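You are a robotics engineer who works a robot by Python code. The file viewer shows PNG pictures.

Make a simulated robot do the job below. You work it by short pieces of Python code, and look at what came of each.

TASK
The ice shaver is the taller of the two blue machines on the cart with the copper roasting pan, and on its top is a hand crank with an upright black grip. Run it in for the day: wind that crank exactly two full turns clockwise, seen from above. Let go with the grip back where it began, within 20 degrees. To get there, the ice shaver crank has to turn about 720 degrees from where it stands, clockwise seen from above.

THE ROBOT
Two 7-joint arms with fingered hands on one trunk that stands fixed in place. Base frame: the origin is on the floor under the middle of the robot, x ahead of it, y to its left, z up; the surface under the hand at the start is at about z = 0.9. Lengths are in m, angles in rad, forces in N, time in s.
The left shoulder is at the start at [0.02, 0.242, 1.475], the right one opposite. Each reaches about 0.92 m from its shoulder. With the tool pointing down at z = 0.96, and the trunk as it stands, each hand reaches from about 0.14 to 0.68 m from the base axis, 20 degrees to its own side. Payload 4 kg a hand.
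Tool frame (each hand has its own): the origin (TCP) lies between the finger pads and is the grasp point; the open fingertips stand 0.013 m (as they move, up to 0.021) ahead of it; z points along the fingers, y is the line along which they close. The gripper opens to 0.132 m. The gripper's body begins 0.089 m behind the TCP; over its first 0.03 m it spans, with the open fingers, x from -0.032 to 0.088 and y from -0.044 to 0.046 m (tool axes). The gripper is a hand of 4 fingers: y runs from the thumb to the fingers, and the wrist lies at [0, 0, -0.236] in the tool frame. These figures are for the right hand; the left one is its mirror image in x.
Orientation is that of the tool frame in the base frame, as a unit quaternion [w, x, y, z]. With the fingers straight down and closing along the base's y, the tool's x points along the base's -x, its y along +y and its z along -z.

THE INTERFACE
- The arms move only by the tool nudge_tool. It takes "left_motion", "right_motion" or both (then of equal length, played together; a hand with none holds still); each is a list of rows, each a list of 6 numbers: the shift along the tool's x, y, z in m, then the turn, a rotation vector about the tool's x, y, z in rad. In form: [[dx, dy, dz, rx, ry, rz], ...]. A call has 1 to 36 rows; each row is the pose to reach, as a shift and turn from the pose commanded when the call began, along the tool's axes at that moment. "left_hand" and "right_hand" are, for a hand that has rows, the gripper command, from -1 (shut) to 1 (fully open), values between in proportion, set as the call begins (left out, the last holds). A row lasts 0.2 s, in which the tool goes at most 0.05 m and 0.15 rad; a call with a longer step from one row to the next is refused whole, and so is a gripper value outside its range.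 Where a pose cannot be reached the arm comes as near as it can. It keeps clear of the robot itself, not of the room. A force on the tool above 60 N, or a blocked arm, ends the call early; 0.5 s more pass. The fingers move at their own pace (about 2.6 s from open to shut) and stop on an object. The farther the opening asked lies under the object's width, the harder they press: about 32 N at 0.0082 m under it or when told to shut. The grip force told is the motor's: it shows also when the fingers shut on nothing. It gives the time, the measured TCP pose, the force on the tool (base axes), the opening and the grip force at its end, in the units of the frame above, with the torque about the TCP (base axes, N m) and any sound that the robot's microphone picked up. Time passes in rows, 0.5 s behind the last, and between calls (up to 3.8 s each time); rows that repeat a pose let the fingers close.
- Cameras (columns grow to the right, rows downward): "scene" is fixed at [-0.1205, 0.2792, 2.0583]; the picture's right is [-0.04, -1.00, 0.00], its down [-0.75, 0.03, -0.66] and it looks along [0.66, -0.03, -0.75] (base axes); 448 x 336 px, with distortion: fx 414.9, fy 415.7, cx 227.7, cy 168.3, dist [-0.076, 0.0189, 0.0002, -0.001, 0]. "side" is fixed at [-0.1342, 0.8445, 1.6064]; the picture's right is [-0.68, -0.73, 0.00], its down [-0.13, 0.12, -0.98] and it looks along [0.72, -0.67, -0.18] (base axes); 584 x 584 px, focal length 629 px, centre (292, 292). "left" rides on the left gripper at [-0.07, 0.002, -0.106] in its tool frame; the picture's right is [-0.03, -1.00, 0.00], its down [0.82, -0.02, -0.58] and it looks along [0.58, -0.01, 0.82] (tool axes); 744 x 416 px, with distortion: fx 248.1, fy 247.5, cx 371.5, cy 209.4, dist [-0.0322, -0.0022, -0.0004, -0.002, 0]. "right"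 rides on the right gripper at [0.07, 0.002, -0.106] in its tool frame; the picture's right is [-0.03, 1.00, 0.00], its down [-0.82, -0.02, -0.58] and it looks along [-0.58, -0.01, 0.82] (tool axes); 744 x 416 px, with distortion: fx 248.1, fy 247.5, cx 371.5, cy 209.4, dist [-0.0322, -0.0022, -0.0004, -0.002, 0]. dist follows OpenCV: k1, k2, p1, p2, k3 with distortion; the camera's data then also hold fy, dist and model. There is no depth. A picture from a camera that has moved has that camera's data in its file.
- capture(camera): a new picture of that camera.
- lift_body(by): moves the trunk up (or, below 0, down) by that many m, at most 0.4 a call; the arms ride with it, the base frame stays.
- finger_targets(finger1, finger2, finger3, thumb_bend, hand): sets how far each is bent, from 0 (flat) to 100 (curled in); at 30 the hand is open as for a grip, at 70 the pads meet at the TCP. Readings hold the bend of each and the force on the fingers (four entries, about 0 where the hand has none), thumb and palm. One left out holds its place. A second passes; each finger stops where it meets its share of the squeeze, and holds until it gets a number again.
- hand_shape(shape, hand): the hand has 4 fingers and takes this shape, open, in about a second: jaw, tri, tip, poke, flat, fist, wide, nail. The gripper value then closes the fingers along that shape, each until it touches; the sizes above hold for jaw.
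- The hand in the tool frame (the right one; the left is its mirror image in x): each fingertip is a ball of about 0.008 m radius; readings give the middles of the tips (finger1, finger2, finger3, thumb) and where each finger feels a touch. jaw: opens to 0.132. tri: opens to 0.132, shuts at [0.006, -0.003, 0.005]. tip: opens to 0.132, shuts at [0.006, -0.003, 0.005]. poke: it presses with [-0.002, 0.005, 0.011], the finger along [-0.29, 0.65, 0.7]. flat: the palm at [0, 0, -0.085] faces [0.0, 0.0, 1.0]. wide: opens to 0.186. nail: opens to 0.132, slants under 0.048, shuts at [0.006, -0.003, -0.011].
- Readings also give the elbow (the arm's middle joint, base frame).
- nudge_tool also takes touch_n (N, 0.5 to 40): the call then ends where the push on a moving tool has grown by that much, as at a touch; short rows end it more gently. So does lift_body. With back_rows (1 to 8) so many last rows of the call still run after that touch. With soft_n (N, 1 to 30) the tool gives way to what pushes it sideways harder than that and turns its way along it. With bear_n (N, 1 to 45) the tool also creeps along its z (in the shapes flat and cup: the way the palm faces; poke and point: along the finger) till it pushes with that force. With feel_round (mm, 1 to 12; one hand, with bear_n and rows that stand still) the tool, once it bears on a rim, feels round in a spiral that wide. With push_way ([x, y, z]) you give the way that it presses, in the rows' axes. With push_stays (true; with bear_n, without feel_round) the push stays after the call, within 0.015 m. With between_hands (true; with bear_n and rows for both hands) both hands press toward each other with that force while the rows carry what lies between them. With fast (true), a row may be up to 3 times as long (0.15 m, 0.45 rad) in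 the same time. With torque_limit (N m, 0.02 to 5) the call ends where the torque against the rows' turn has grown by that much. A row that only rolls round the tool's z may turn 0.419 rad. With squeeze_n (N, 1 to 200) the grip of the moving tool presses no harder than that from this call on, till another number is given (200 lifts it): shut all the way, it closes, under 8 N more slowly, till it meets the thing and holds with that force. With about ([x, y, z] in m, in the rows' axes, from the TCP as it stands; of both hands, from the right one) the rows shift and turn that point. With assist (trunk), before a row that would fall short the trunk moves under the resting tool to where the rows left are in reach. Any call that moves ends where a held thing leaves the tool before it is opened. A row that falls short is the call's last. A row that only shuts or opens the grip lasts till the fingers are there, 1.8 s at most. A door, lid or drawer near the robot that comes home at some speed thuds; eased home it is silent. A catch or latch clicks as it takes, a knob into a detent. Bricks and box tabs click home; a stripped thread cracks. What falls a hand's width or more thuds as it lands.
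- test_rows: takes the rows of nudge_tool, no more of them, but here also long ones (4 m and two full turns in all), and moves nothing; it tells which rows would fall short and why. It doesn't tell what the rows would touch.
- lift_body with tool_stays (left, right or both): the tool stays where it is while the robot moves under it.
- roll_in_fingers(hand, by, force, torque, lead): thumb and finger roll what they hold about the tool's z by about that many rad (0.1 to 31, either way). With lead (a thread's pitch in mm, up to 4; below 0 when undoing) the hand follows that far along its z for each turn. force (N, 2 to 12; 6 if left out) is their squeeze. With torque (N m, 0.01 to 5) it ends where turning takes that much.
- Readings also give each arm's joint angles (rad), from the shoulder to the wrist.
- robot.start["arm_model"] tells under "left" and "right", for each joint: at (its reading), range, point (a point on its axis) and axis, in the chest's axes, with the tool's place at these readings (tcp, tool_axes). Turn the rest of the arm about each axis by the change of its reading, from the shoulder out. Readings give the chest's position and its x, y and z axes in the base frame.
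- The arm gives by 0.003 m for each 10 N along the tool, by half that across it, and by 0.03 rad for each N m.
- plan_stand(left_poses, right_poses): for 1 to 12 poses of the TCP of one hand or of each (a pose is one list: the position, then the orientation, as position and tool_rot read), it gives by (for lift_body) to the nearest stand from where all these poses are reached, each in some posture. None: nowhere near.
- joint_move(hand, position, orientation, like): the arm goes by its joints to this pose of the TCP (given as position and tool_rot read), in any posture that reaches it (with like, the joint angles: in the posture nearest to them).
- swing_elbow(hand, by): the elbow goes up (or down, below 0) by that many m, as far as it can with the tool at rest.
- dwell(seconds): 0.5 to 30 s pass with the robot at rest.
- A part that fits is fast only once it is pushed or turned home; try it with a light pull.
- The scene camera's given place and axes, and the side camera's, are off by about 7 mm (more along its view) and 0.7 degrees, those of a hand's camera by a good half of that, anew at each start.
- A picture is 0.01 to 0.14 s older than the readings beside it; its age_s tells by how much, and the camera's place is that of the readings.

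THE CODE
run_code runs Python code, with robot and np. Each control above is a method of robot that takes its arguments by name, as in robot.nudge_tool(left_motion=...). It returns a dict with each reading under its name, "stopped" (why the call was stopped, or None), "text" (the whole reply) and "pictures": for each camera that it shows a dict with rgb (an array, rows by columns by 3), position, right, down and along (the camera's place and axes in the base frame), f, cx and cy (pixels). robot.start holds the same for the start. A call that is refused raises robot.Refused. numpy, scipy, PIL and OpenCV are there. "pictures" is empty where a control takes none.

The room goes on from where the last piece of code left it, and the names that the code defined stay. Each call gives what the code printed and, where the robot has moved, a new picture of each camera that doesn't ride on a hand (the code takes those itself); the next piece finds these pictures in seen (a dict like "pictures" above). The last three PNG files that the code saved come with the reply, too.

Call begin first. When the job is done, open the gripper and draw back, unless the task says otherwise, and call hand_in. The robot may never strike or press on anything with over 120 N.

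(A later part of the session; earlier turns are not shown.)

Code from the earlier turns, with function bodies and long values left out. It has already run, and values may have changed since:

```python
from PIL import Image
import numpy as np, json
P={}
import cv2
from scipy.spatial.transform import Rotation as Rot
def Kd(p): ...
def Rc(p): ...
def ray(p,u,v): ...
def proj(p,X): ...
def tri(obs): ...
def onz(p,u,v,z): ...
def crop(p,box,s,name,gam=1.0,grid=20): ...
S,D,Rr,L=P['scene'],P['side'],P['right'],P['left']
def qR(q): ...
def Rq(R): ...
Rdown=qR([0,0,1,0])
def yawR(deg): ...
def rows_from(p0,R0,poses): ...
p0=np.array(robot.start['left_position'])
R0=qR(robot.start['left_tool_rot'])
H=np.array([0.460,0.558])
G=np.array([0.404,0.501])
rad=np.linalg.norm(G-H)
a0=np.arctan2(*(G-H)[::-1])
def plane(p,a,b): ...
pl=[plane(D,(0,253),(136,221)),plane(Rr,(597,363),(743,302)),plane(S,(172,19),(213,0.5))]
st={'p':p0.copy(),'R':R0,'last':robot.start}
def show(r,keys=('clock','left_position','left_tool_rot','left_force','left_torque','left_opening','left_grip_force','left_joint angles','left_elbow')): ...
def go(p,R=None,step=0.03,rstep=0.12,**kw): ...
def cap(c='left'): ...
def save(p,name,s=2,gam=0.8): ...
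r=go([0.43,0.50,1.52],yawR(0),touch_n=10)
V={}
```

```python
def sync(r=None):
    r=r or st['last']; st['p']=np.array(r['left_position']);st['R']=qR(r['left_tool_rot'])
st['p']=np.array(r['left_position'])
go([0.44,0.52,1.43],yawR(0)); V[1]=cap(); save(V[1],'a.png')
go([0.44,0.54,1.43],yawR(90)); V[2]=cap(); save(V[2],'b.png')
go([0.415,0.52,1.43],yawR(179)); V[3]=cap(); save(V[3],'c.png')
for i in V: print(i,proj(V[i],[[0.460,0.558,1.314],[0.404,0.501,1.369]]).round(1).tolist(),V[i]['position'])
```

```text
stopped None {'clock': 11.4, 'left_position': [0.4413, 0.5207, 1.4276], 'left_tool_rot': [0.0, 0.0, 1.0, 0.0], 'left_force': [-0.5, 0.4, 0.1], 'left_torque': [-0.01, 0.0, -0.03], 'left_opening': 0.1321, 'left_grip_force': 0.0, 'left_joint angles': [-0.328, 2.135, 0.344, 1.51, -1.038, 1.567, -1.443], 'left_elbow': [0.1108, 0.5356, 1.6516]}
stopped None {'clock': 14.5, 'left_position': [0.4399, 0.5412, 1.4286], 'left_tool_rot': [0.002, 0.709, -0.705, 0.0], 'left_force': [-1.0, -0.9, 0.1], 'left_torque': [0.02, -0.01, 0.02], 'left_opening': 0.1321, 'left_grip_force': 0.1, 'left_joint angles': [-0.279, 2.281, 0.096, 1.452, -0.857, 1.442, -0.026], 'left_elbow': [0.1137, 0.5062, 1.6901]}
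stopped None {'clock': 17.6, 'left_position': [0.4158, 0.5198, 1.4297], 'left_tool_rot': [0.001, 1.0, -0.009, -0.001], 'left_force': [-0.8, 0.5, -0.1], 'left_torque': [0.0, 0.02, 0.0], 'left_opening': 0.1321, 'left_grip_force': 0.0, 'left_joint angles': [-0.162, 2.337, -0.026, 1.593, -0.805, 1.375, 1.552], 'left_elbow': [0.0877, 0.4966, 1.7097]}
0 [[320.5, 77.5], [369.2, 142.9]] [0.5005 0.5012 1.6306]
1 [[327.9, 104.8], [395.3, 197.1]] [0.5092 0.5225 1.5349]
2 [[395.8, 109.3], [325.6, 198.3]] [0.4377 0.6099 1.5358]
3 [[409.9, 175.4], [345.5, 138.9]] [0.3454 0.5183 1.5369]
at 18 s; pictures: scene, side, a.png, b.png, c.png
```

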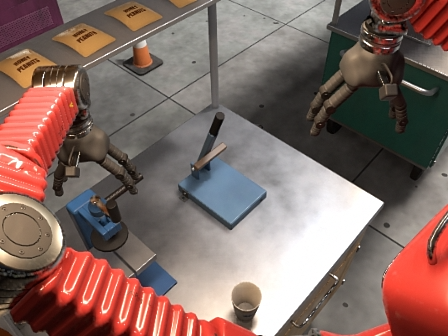

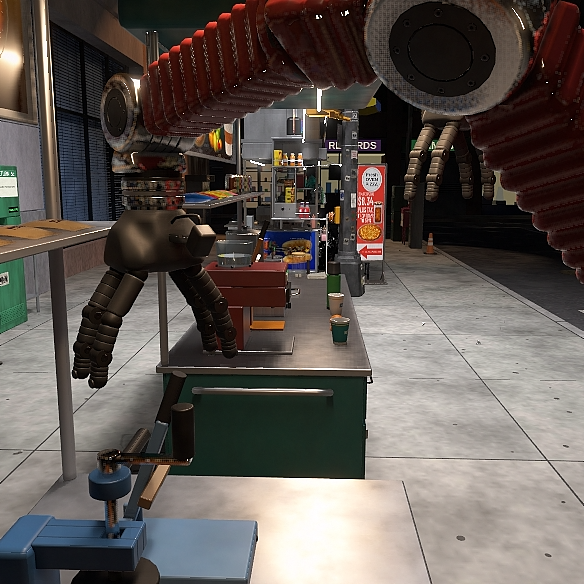

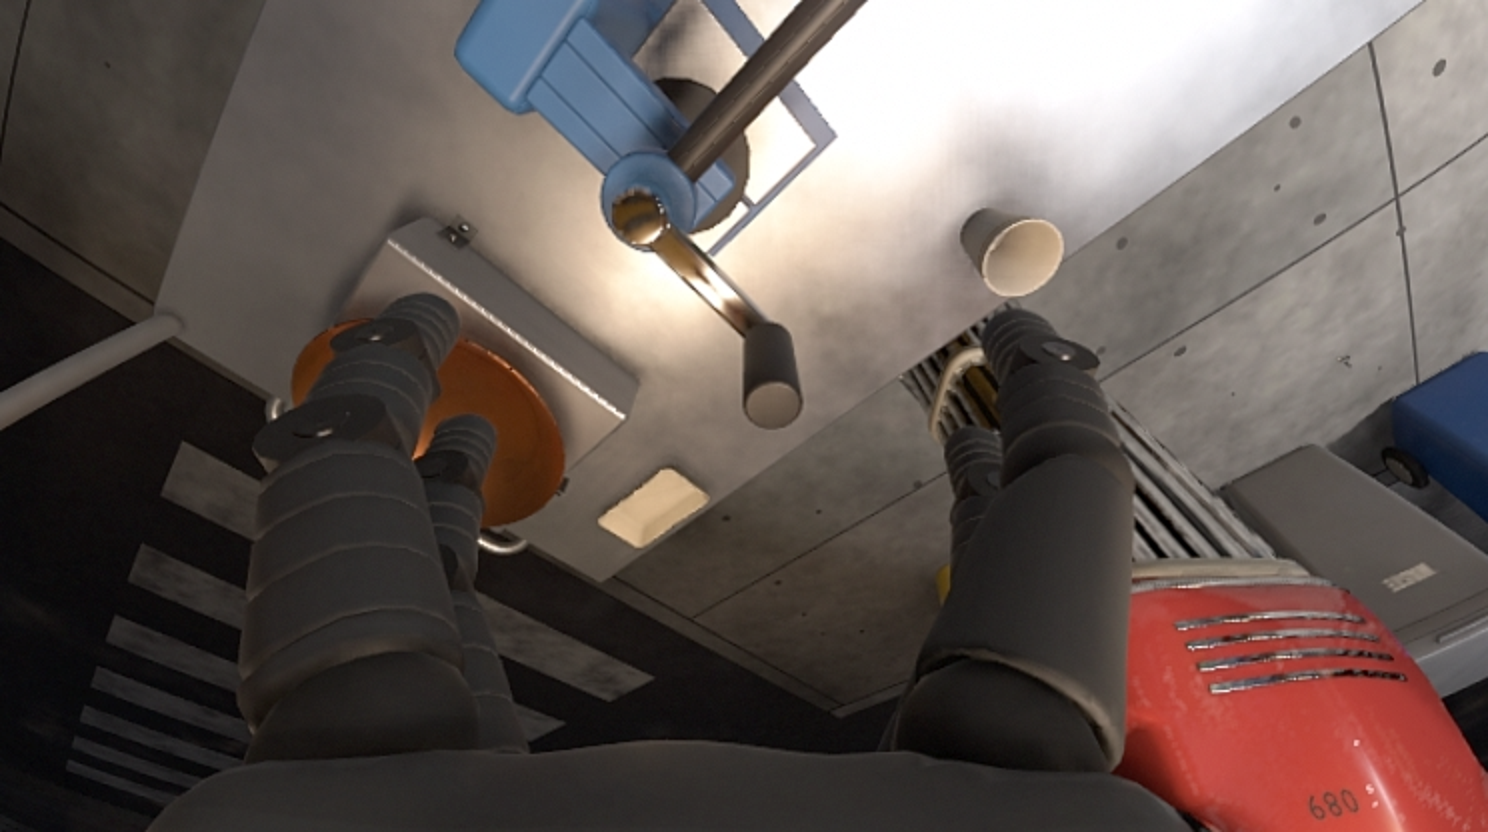

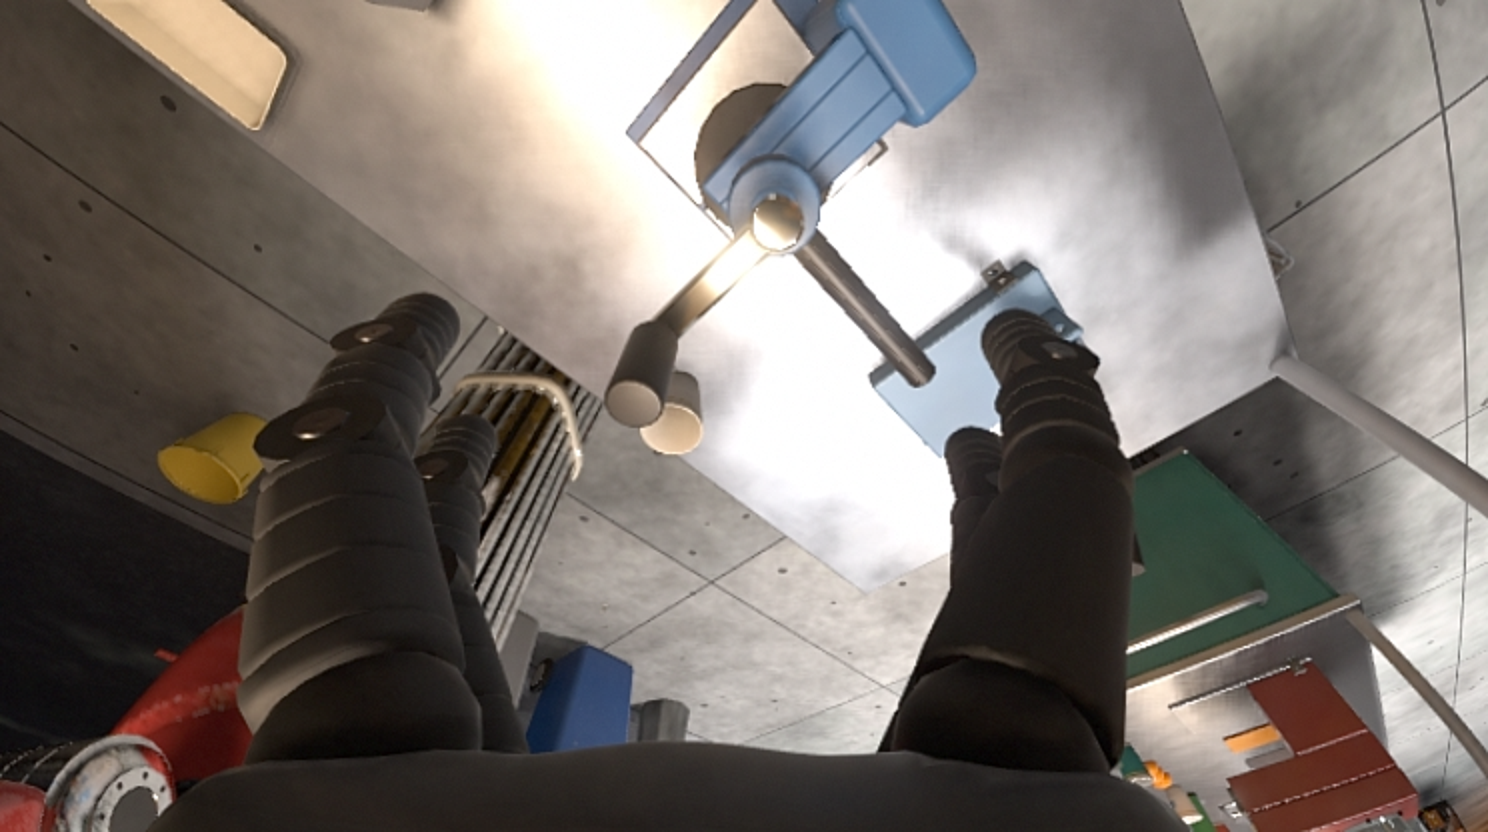

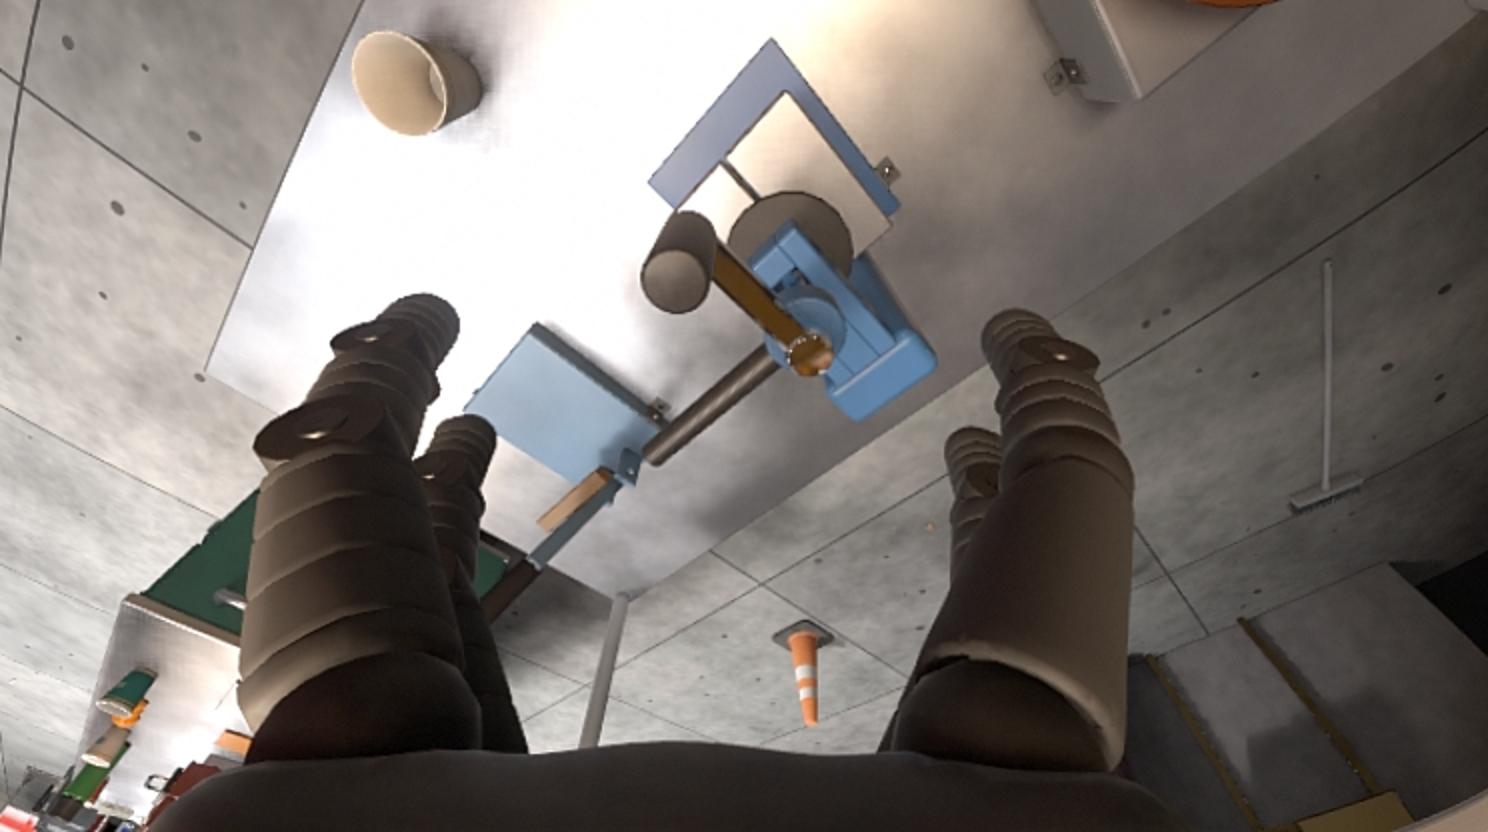

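```python
from PIL import ImageDraw
obsH={0:(314.3,78.3),1:(319.0,108.8),2:(388.3,112.2),3:(405.2,177.2)}
obsG={0:(363.2,144.8),1:(386.3,202.0),2:(317.2,201.3),3:(337.0,140.2)}
def sheet(items,name,h=20,s=9,gam=0.7,cols=4):
    W=(2*h+1)*s; rows=(len(items)+cols-1)//cols
    out=Image.new('RGB',(W*cols,W*rows))
    for k,(p,(u,v)) in enumerate(items):
        a=(255*(p['rgb']/255.)**gam).astype(np.uint8)
        M=np.array([[1/s,0,u-(W-1)/2/s],[0,1/s,v-(W-1)/2/s]])
        im=Image.fromarray(cv2.warpAffine(a,M,(W,W),flags=cv2.INTER_CUBIC|cv2.WARP_INVERSE_MAP))
        d=ImageDraw.Draw(im);c=(W-1)/2
        d.line([(c-6,c),(c+6,c)],fill=(0,255,0));d.line([(c,c-6),(c,c+6)],fill=(0,255,0))
        for rr in (10,15): d.ellipse([c-rr*s,c-rr*s,c+rr*s,c+rr*s],outline=(0,200,0))
        out.paste(im,((k%cols)*W,(k//cols)*W))
    out.save(name)
sheet([(V[i],obsH[i]) for i in range(4)]+[(V[i],obsG[i]) for i in range(4)],'a.png')
print(tri([(V[i],*obsH[i]) for i in range(4)]));print(tri([(V[i],*obsG[i]) for i in range(4)]))
```

```text
(array([0.45752315, 0.55920546, 1.32351277]), [array([3.9, 2.8]), array([6. , 1.8]), array([ 5.6, -1.7]), array([7.5, 0.4])])
(array([0.40217512, 0.50391392, 1.37659092]), [array([3.2, 2.2]), array([5.9, 2.2]), array([ 4.2, -0.9]), array([11.8, -0. ])])
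at 18 s; pictures: a.png
```

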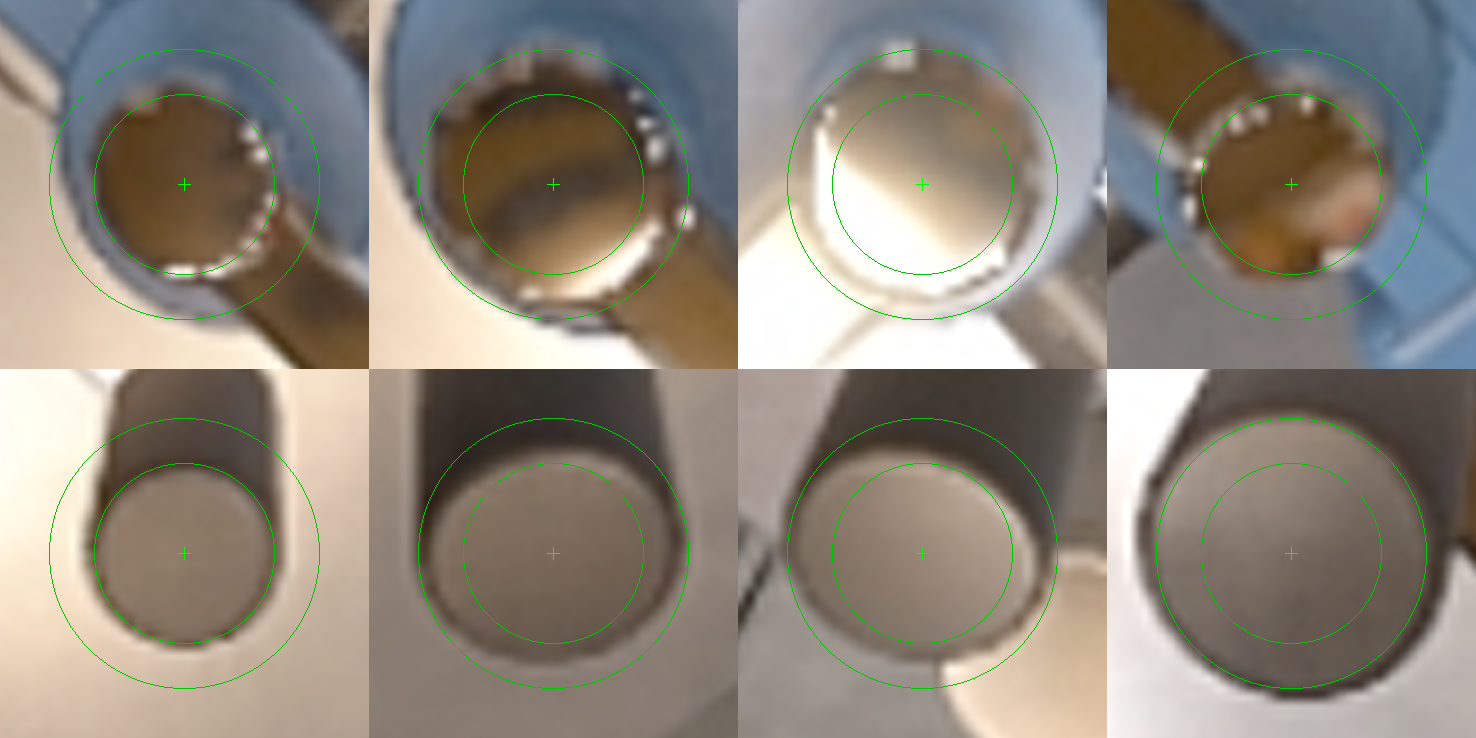

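```python
from scipy.optimize import least_squares
obsG[2]=(316.5,201.3); obsG[3]=(337.0,140.6)
def corr(p,x):
    R=Rc(p); q=dict(p)
    q['position']=np.array(p['position'])+R.T@x[:3]
    R2=Rot.from_rotvec(x[3:6]).as_matrix()@R
    q['right'],q['down'],q['along']=R2
    return q
# more tie points (full-size px /2)
extra={'postbase':{0:(104,146),1:(87,162)},}
def res(x):
    o=[]
    for i in range(4):
        q=corr(V[i],x[:6])
        o+=list(proj(q,x[6:9])[0]-obsH[i])+list(proj(q,x[9:12])[0]-obsG[i])
    return np.r_[np.array(o)/0.7,x[:3]/0.003,x[3:6]/0.006]
sol=least_squares(res,np.r_[np.zeros(6),0.46,0.558,1.314,0.404,0.501,1.369],x_scale=0.001)
x=sol.x;print(x.round(4),(sol.fun[:16]*0.7).round(1))
print(np.sqrt(np.diag(np.linalg.inv(sol.jac.T@sol.jac))).round(4))
CX=x[:6];H3=x[6:9];G3=x[9:12];print(np.linalg.norm((H3-G3)[:2]),np.degrees(np.arctan2(*(G3-H3)[1::-1])))
for i in range(4):
    q=corr(V[i],CX);print(((G3-q['position'])@q['along']))
```

```text
[ 5.7000e-03 -3.0000e-04 -4.0000e-04  5.4000e-03 -8.0000e-04  1.3000e-03
  4.5860e-01  5.5770e-01  1.3239e+00  4.0340e-01  5.0190e-01  1.3760e+00] [-0.1  0.6 -0.4 -0.   0.5 -0.3  0.8 -0.3 -0.3 -0.6 -0.6 -0.1 -0.2  0.7
  0.3  0.3]
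[0.0009 0.0022 0.0026 0.0045 0.0047 0.0051 0.0006 0.0006 0.0042 0.0005
 0.0004 0.0037]
0.07843774504403556 -134.68842785723703
0.26384295917114015
0.19143326675723604
0.19249779108024542
0.16499377587139202
at 18 s; pictures: none, as the robot has not moved
```

```python
still=lambda n:[[0,0,0,0,0,0]]*n
def hs(r): print(r['left_shape'],r['left_opening'],r['left_grip_force'],r['left_bend'],r['left_fingertips'],r['left_finger forces'])
r=robot.nudge_tool(left_motion=still(1),left_hand=-0.75);r=robot.dwell(seconds=1);hs(r)
a=cap();b=cap('side')
r=robot.nudge_tool(left_motion=still(1),left_hand=0.2);hs(r)
r=robot.hand_shape(shape='tri',hand='left');hs(r)
for g in (0,-0.4,-0.65,-0.85):
    r=robot.nudge_tool(left_motion=still(1),left_hand=g);r=robot.dwell(seconds=0.6);hs(r)
    if g==-0.65: c=cap();d=cap('side')
def side2(l,name,box=(40,200,280,520),s=3):
    ims=[Image.fromarray((255*(p['rgb']/255.)**0.6).astype(np.uint8)).crop(box) for p in l]
    w,h=ims[0].size;o=Image.new('RGB',(w*s*len(l),h*s))
    for k,im in enumerate(ims):o.paste(im.resize((w*s,h*s),Image.BICUBIC),(k*w*s,0))
    o.save(name)
side2([a,c],'a.png',(220,80,520,400),2);side2([b,d],'b.png')
```

```text
jaw 0.0177 0.0 [65.0, 65.0, 65.0, 64.0] [[-0.0185, 0.0163, 0.0056], [0.0184, 0.0163, 0.0051], [0.0178, -0.0165, 0.0042], [-0.0182, -0.0156, 0.0046]] [0.0, 0.0, 0.0, 0.1, 0.0, 0.1]
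jaw 0.0776 0.0 [46.0, 46.0, 46.0, 47.0] [[-0.0183, 0.0473, 0.005], [0.0182, 0.0471, 0.0059], [0.0172, -0.0471, 0.0048], [-0.0186, -0.048, 0.0053]] [0.1, 0.1, 0.0, 0.0, 0.0, 0.0]
tri 0.1262 0.2 [30.0, 30.0, 30.0, 32.0] [[-0.0176, 0.0737, 0.0058], [0.0177, 0.0736, 0.005], [0.0174, -0.0739, 0.0055], [-0.0187, -0.0744, 0.0047]] [0.0, 0.0, 0.0, 0.1, 0.0, 0.0]
tri 0.0651 0.1 [50.0, 50.0, 50.0, 50.0] [[-0.0181, 0.0405, 0.0045], [0.018, 0.0396, 0.0052], [0.0185, -0.0391, 0.0043], [-0.0183, -0.0407, 0.0053]] [0.0, 0.1, 0.1, 0.0, 0.0, 0.0]
tri 0.0392 0.0 [58.0, 58.0, 58.0, 58.0] [[-0.0184, 0.0277, 0.0054], [0.0179, 0.0282, 0.0056], [0.0182, -0.0284, 0.0047], [-0.0179, -0.0279, 0.0057]] [0.0, 0.0, 0.0, 0.0, 0.0, 0.1]
tri 0.0229 0.1 [63.0, 63.0, 63.0, 63.0] [[-0.0185, 0.0193, 0.006], [0.0179, 0.0191, 0.0049], [0.0175, -0.0189, 0.0052], [-0.0188, -0.0198, 0.0049]] [0.1, 0.1, 0.0, 0.0, 0.0, 0.0]
tri 0.0098 0.0 [67.0, 67.0, 67.0, 67.0] [[-0.0182, 0.0128, 0.0042], [0.0181, 0.0138, 0.0041], [0.0175, -0.0129, 0.0049], [-0.0183, -0.0145, 0.005]] [0.0, 0.1, 0.1, 0.1, 0.0, 0.0]
at 32 s; pictures: scene, side, a.png, b.png
```

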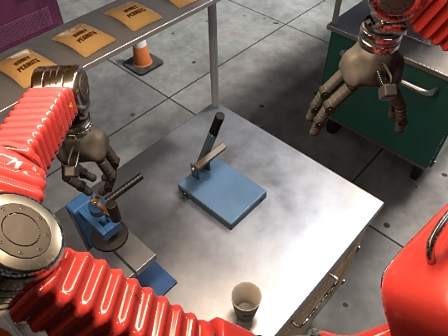

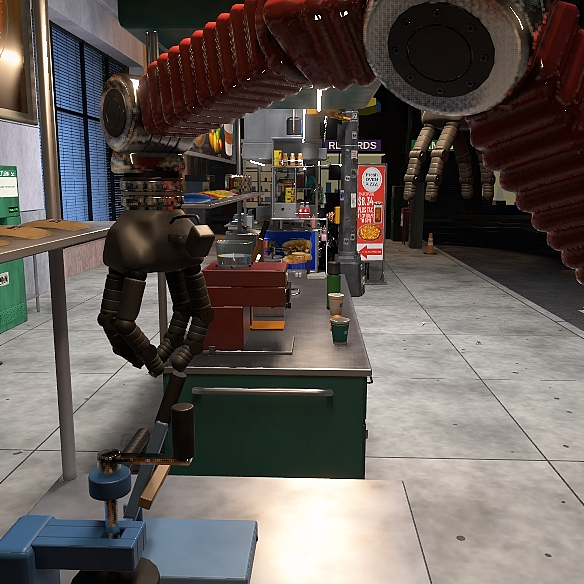

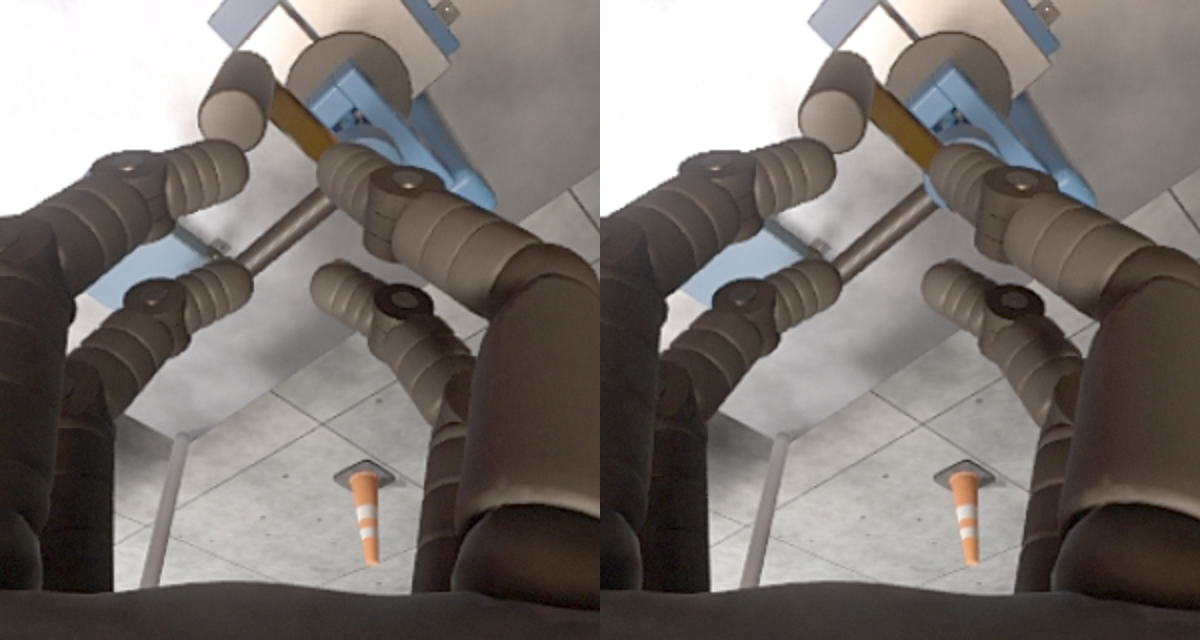

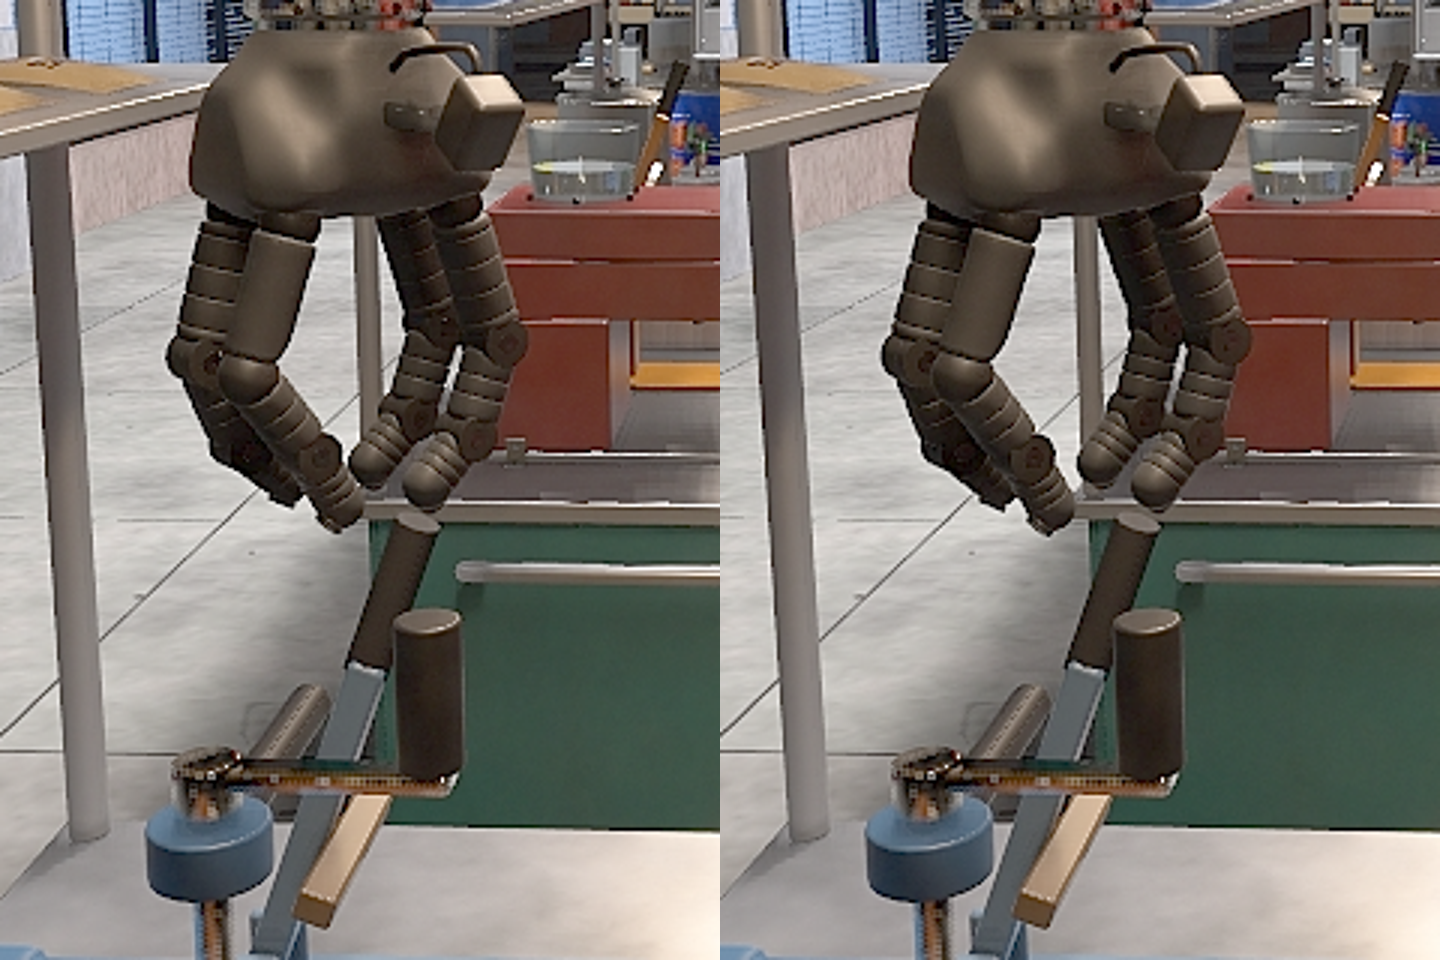

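```python
r=robot.hand_shape(shape='jaw',hand='left');hs(r)
r=robot.nudge_tool(left_motion=still(2),left_hand=-0.2);r=robot.dwell(seconds=0.5);hs(r);show(r)
sync(r)
RH=yawR(180)
Hc=H3[:2].copy();Gc=G3[:2].copy();rad=np.linalg.norm(Gc-Hc);a0=np.arctan2(*(Gc-Hc)[::-1])
r=go([*Gc,1.41],RH,step=0.015)
r=robot.dwell(seconds=0.5);show(r)
ZG=1.347
poses=[([*Gc,ZG],RH)]+[([*(Hc+rad*np.array([np.cos(a0-a),np.sin(a0-a)])),ZG],RH) for a in np.linspace(0,4*np.pi,25)[1:]]
print(robot.test_rows(left_motion=rows_from(st['p'],st['R'],poses))['text'])
r=go([*Gc,ZG],RH,step=0.008,touch_n=4)
r=robot.dwell(seconds=0.5);show(r);hs(r)
a=cap();b=cap('side');save(a,'a.png');side2([b],'b.png',(40,280,300,584),3)
print(proj(corr(a,CX),G3))
```

```text
jaw 0.1208 0.1 [31.0, 31.0, 31.0, 33.0] [[-0.0185, 0.0731, 0.0046], [0.0178, 0.0728, 0.006], [0.0185, -0.0727, 0.0052], [-0.0187, -0.0733, 0.0048]] [0.0, 0.0, 0.0, 0.0, 0.1, 0.0]
jaw 0.0526 0.0 [54.0, 54.0, 54.0, 54.0] [[-0.0186, 0.034, 0.0052], [0.0176, 0.0345, 0.0051], [0.018, -0.0337, 0.0052], [-0.0171, -0.0352, 0.0051]] [0.0, 0.0, 0.1, 0.0, 0.1, 0.0]
stopped None {'clock': 35.8, 'left_position': [0.4157, 0.5202, 1.4296], 'left_tool_rot': [0.001, 1.0, -0.01, -0.001], 'left_force': [0.6, 0.1, 0.2], 'left_torque': [0.01, 0.01, -0.01], 'left_opening': 0.0526, 'left_grip_force': 0.0, 'left_joint angles': [-0.162, 2.337, -0.026, 1.593, -0.805, 1.375, 1.55], 'left_elbow': [0.0877, 0.4966, 1.7097]}
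stopped None {'clock': 36.7, 'left_position': [0.4031, 0.5011, 1.4099], 'left_tool_rot': [0.0, 1.0, 0.0, 0.0], 'left_force': [-0.5, 0.1, -0.1], 'left_torque': [0.0, 0.0, -0.02], 'left_opening': 0.0526, 'left_grip_force': 0.1, 'left_joint angles': [-0.12, 2.337, -0.061, 1.714, -0.822, 1.307, 1.632], 'left_elbow': [0.0825, 0.4973, 1.7103]}
stopped None {'clock': 37.2, 'left_position': [0.4027, 0.501, 1.4101], 'left_tool_rot': [0.0, 1.0, 0.0, 0.0], 'left_force': [0.0, 1.6, -0.4], 'left_torque': [-0.02, 0.02, 0.01], 'left_opening': 0.0526, 'left_grip_force': 0.1, 'left_joint angles': [-0.119, 2.337, -0.061, 1.712, -0.82, 1.309, 1.632], 'left_elbow': [0.0825, 0.4986, 1.7118]}
every row is in reach
left fingertips at the last pose, as now bent (base frame): [[0.385, 0.468, 1.341], [0.421, 0.468, 1.341], [0.421, 0.536, 1.342], [0.385, 0.537, 1.342]]
stopped None {'clock': 40.1, 'left_position': [0.4027, 0.502, 1.3463], 'left_tool_rot': [0.0, 1.0, -0.001, -0.001], 'left_force': [0.6, 0.3, -0.3], 'left_torque': [0.01, 0.0, -0.01], 'left_opening': 0.0526, 'left_grip_force': 0.2, 'left_joint angles': [-0.183, 2.279, -0.094, 1.791, -0.904, 1.176, 1.682], 'left_elbow': [0.0921, 0.5138, 1.6949]}
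stopped None {'clock': 40.6, 'left_position': [0.4028, 0.5019, 1.3465], 'left_tool_rot': [0.0, 1.0, 0.0, 0.0], 'left_force': [-0.1, 1.0, 0.6], 'left_torque': [-0.01, 0.0, 0.03], 'left_opening': 0.0526, 'left_grip_force': 0.0, 'left_joint angles': [-0.183, 2.279, -0.094, 1.791, -0.904, 1.176, 1.684], 'left_elbow': [0.0921, 0.5138, 1.6949]}
jaw 0.0526 0.0 [54.0, 54.0, 54.0, 54.0] [[-0.0186, 0.034, 0.0052], [0.0176, 0.0345, 0.0051], [0.018, -0.0337, 0.0052], [-0.0171, -0.0352, 0.0051]] [0.0, 0.0, 0.0, 0.1, 0.1, 0.1]
[[358.51254573 239.7540444 ]]
at 41 s; pictures: scene, side, a.png, b.png
```

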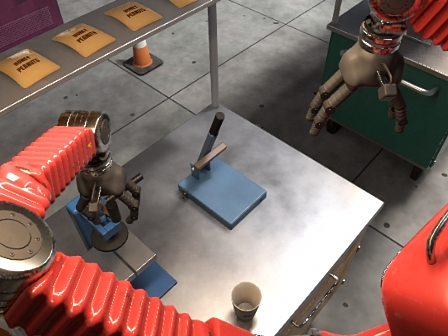

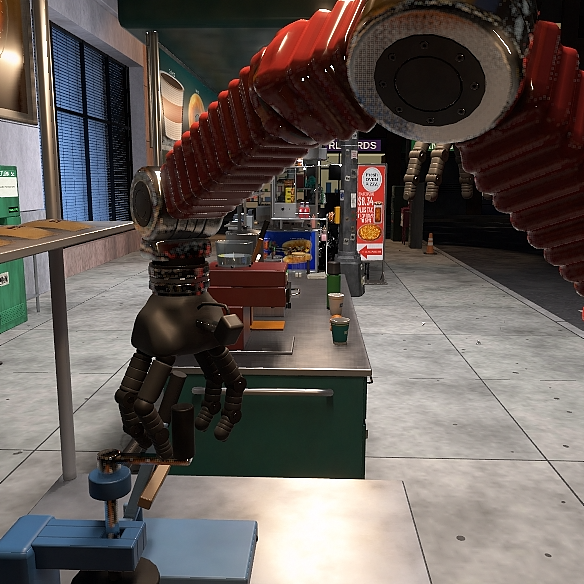

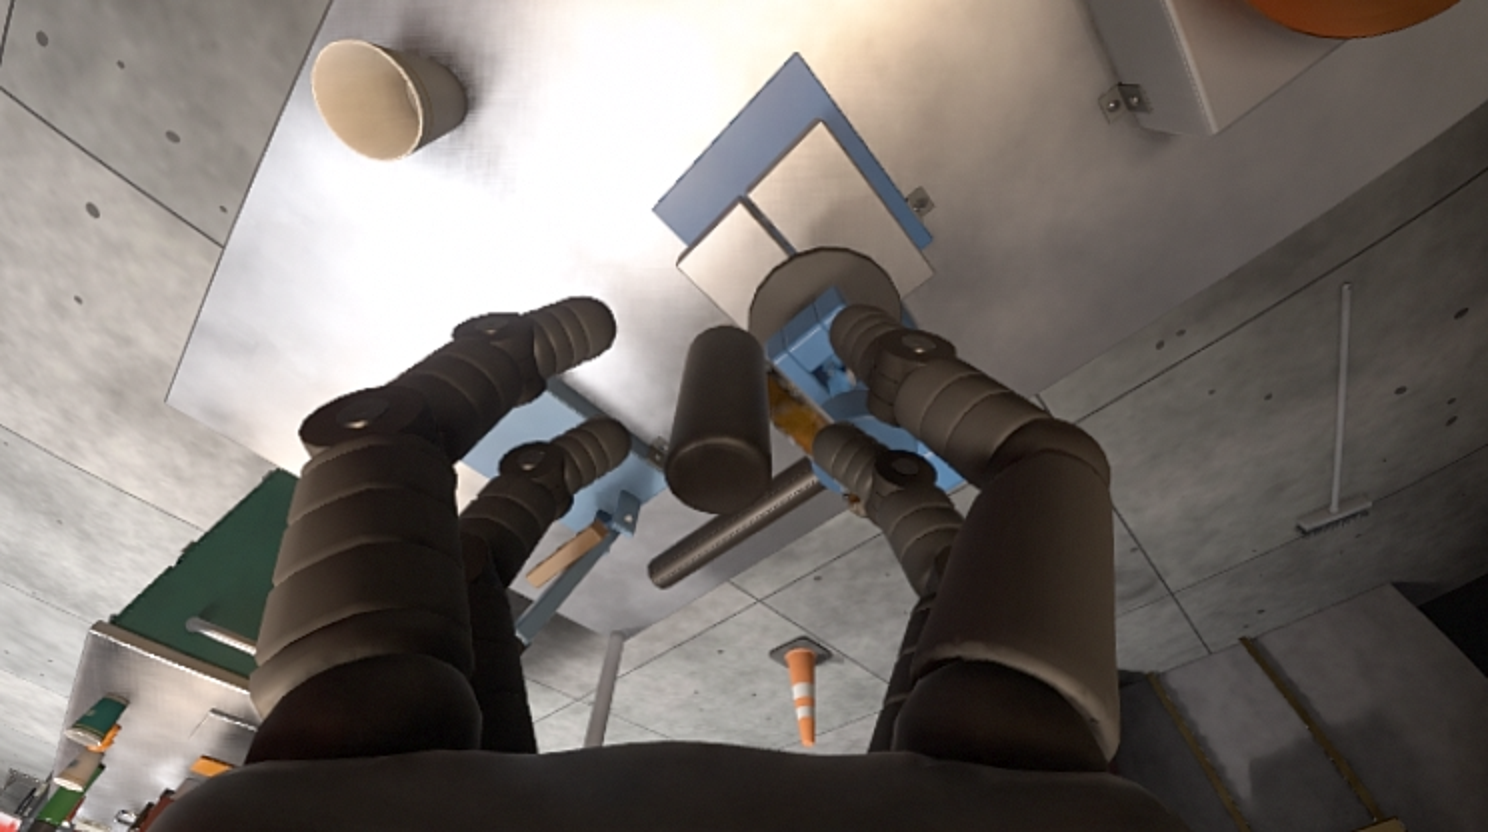

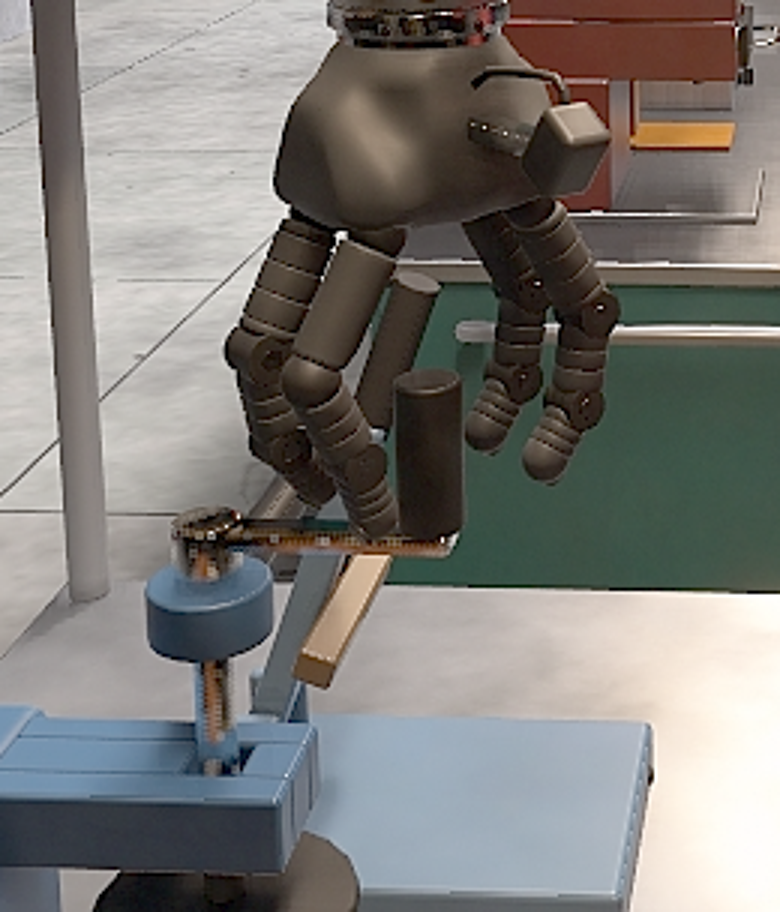

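```python
start_side=D; start_scene=S; V[4]=a
for g in (-0.75,-0.88,-0.94,-1.0):
    r=robot.nudge_tool(left_motion=still(2),left_hand=g,squeeze_n=14);r=robot.dwell(seconds=0.6);hs(r);print(r['left_force'],r['left_position'])
print(r['text'])
a=cap();b=cap('side');save(a,'a.png');side2([b],'b.png',(40,280,300,584),3)
```

```text
jaw 0.0168 0.1 [65.0, 65.0, 65.0, 65.0] [[-0.0177, 0.0158, 0.0059], [0.0176, 0.0158, 0.0053], [0.0185, -0.0157, 0.0049], [-0.0181, -0.0155, 0.0057]] [0.1, 0.0, 0.0, 0.0, 0.1, 0.0]
[0.0, 0.0, -0.7] [0.4028, 0.5019, 1.3466]
jaw 0.0077 0.0 [68.0, 68.0, 68.0, 68.0] [[-0.0183, 0.0114, 0.0053], [0.0174, 0.0119, 0.005], [0.0183, -0.0121, 0.0052], [-0.018, -0.0122, 0.005]] [0.0, 0.0, 0.0, 0.0, 0.0, 0.0]
[-0.6, -1.1, -0.4] [0.4018, 0.5021, 1.3471]
jaw 0.0037 0.0 [69.0, 69.0, 69.0, 69.0] [[-0.0179, 0.0096, 0.0045], [0.0182, 0.0088, 0.0042], [0.0179, -0.0096, 0.0053], [-0.0182, -0.0106, 0.0045]] [0.1, 0.1, 0.0, 0.1, 0.0, 0.0]
[-0.4, 0.4, -0.7] [0.4018, 0.5021, 1.3471]
jaw 0.0 5.9 [71.0, 71.0, 71.0, 70.0] [[-0.0183, 0.0065, 0.005], [0.0179, 0.0058, 0.0051], [0.0179, -0.0063, 0.005], [-0.0184, -0.0048, 0.005]] [0.1, 0.0, 0.1, 0.1, 0.0, 0.0]
[1.2, -0.1, 0.4] [0.4022, 0.5022, 1.3471]
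clock: 47.7
left_position: [0.4022, 0.5022, 1.3471]
left_tool_rot: [0.0, 1.0, 0.0, 0.0]
left_force: [1.2, -0.1, 0.4]
left_mean force: [1.14, 0.52, -0.04]
left_torque: [0.01, -0.03, -0.02]
left_opening: 0.0
left_grip_force: 5.9
left_shape: jaw
left_bend: [71.0, 71.0, 71.0, 70.0]
left_finger forces: [0.1, 0.0, 0.1, 0.1, 0.0, 0.0]
left_fingertips: [[-0.0183, 0.0065, 0.005], [0.0179, 0.0058, 0.0051], [0.0179, -0.0063, 0.005], [-0.0184, -0.0048, 0.005]]
left_joint angles: [-0.185, 2.281, -0.094, 1.787, -0.904, 1.176, 1.682]
left_elbow: [0.093, 0.5131, 1.6935]
right_position: [0.3978, 0.0378, 1.5914]
right_tool_rot: [-0.001, 0.0, 1.0, 0.0]
right_force: [-0.1, -0.8, 0.7]
right_mean force: [-0.01, 0.0, -0.19]
right_torque: [0.0, 0.02, 0.03]
right_opening: 0.1319
right_grip_force: 0.0
right_shape: jaw
right_bend: [30.0, 30.0, 30.0, 30.0]
right_finger forces: [0.0, 0.1, 0.0, 0.0, 0.0, 0.0]
right_fingertips: [[0.0184, 0.0744, 0.0051], [-0.0181, 0.0745, 0.005], [-0.0183, -0.0735, 0.0051], [0.0182, -0.074, 0.0057]]
right_joint angles: [2.152, 0.077, -1.297, 1.25, 2.073, -2.011, -0.201]
right_elbow: [0.3112, -0.2394, 1.6757]
trunk travel left (down, up): [-0.7, 0.055]
chest position: [0.0015, 0.0002, 1.4729]
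chest axes: [[1.0, 0.0, -0.0019], [0.0, 1.0, -0.0001], [0.0019, 0.0001, 1.0]]
at 48 s; pictures: scene, side, a.png, b.png
```

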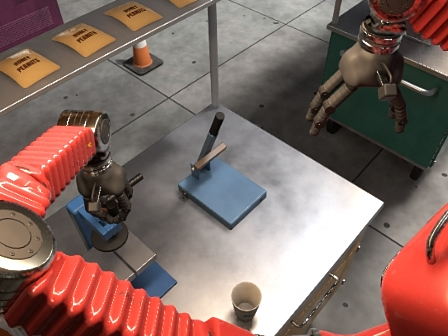

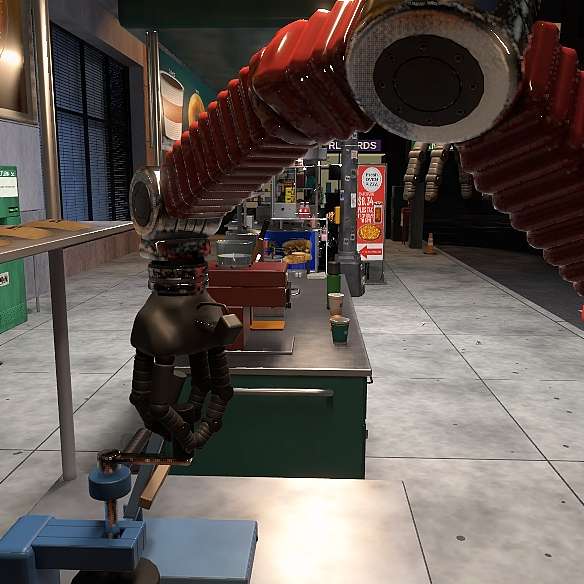

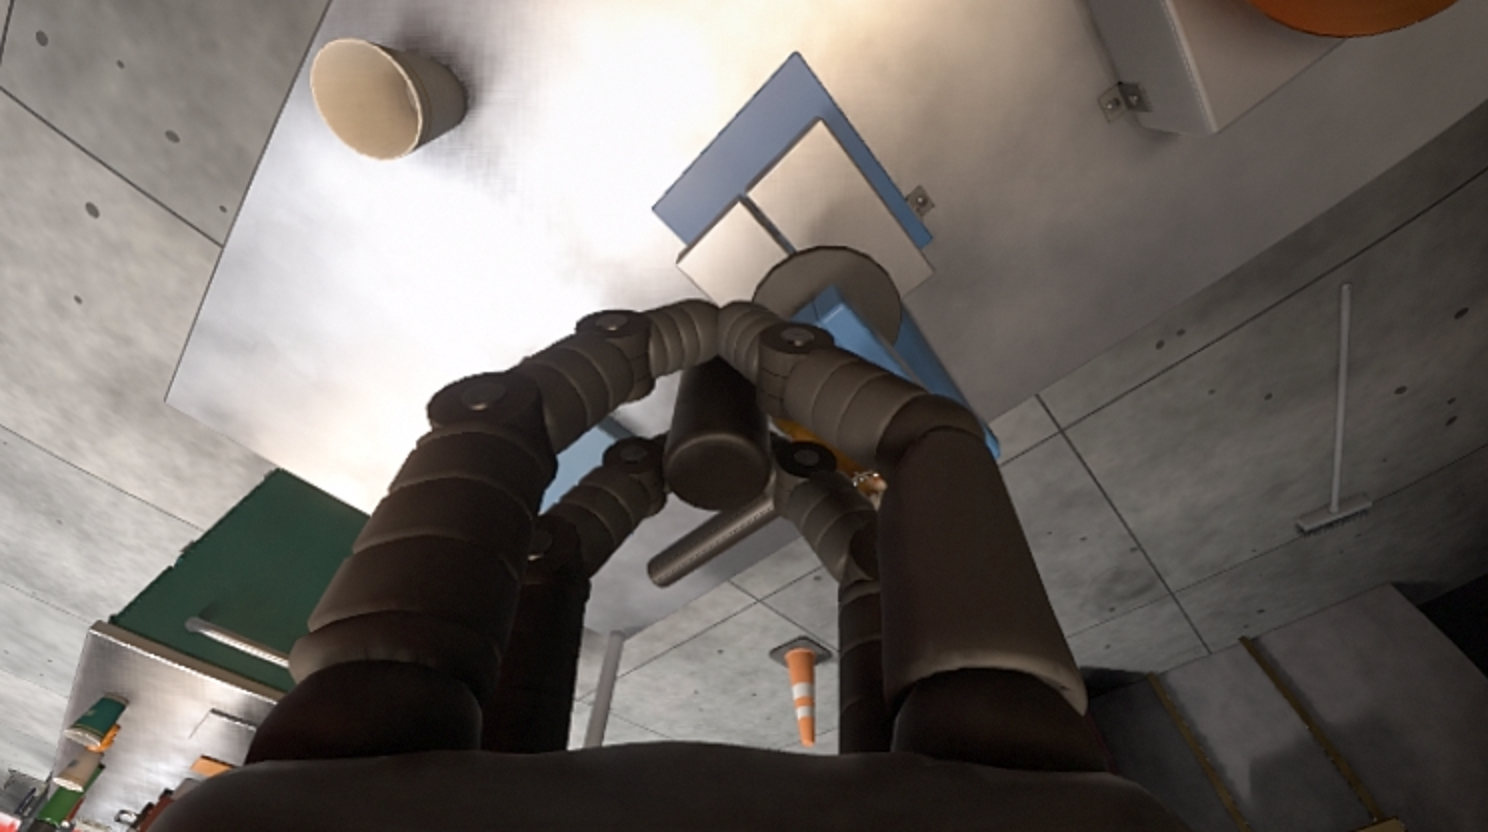

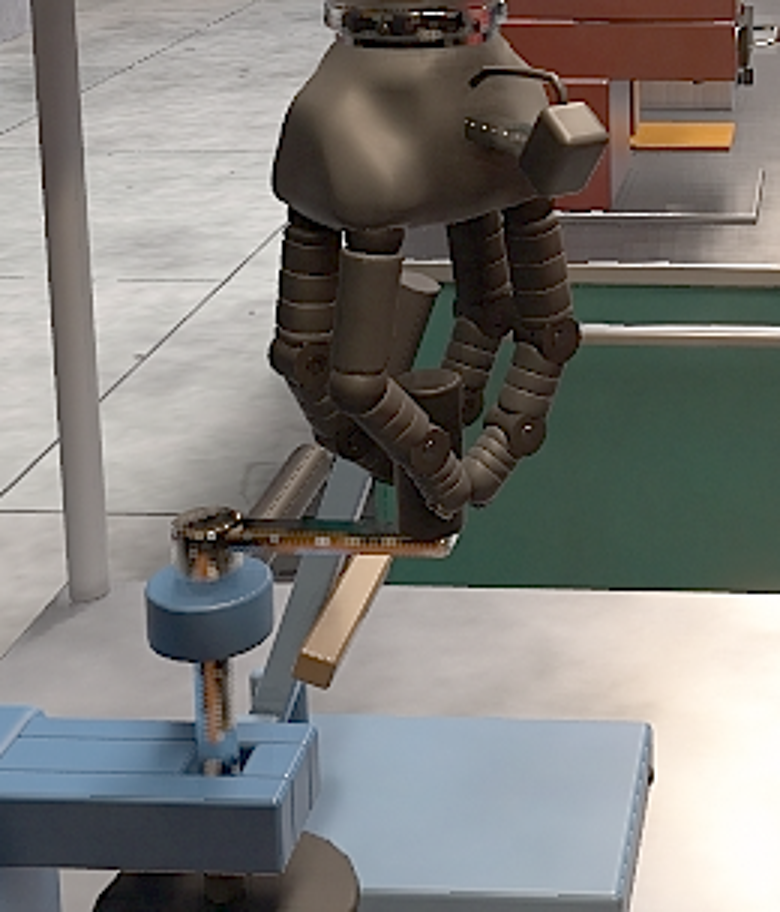

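```python
a0d=np.degrees(a0)
def cpos(th): # th: degrees wound clockwise
    a=np.radians(a0d-th); return np.array([*(Hc+rad*np.array([np.cos(a),np.sin(a)])),ZG])
Y0=a0d+270
print(Y0)
def rep(r,th):
    a=np.radians(a0d-th);er=np.array([np.cos(a),np.sin(a),0]);et=np.array([np.sin(a),-np.cos(a),0])
    F=np.array(r.get('left_mean force',r['left_force']));p=np.array(r['left_position']);d=p[:2]-Hc
    ang=(a0d-np.degrees(np.arctan2(d[1],d[0]))-th+180)%360-180+th
    print(f"th {th} stop {r['stopped']} tcp ang {ang:.1f} rad {np.linalg.norm(d):.4f} z {p[2]:.4f} Ft {F@et:.1f} Fr {F@er:.1f} Fz {F[2]:.1f}",r['left_finger forces'],r['left_opening'],r['left_joint angles'],[l for l in r['text'].split('\n') if 'sound' in l or 'short' in l])
def arc(th0,th1,yaw0,dstep=5,**kw):
    n=int(np.ceil(abs(th1-th0)/dstep))
    poses=[(cpos(t),yawR(yaw0-(t-th0))) for t in np.linspace(th0,th1,n+1)[1:]]
    r=robot.nudge_tool(left_motion=rows_from(st['p'],st['R'],poses),**kw)
    if r['stopped']: sync(r); print(r['text'])
    else: st['p'],st['R']=poses[-1]
    st['last']=r; rep(r,th1); return r
r=go(cpos(0),yawR(Y0),rstep=0.1);rep(r,0)
a=cap()
r=arc(0,30,Y0,dstep=3,touch_n=20)
c=cap();b=cap('side');side2([a,c],'a.png',(200,40,560,400),2);side2([b],'b.png',(20,280,300,584),3)
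```

```text
135.31157214276297
stopped None {'clock': 49.7, 'left_position': [0.4027, 0.502, 1.3456], 'left_tool_rot': [0.0, 0.925, -0.381, 0.001], 'left_force': [0.1, 0.4, 0.3], 'left_torque': [0.0, 0.01, 0.01], 'left_opening': 0.0, 'left_grip_force': 10.2, 'left_joint angles': [-0.176, 2.154, 0.01, 1.785, -1.031, 1.285, 0.984], 'left_elbow': [0.0819, 0.5365, 1.6603]}
th 0 stop None tcp ang 0.4 rad 0.0789 z 1.3456 Ft 0.2 Fr -0.4 Fz 0.3 [0.1, 0.1, 0.0, 0.0, 0.1, 0.0] 0.0 [-0.176, 2.154, 0.01, 1.785, -1.031, 1.285, 0.984] []
th 30 stop None tcp ang 29.9 rad 0.0803 z 1.3476 Ft -1.5 Fr -0.5 Fz -1.7 [0.0, 0.1, 0.0, 0.1, 0.1, 0.0] 0.0 [-0.035, 2.028, -0.054, 1.77, -1.136, 1.4, 0.424] []
at 52 s; pictures: scene, side, a.png, b.png
```

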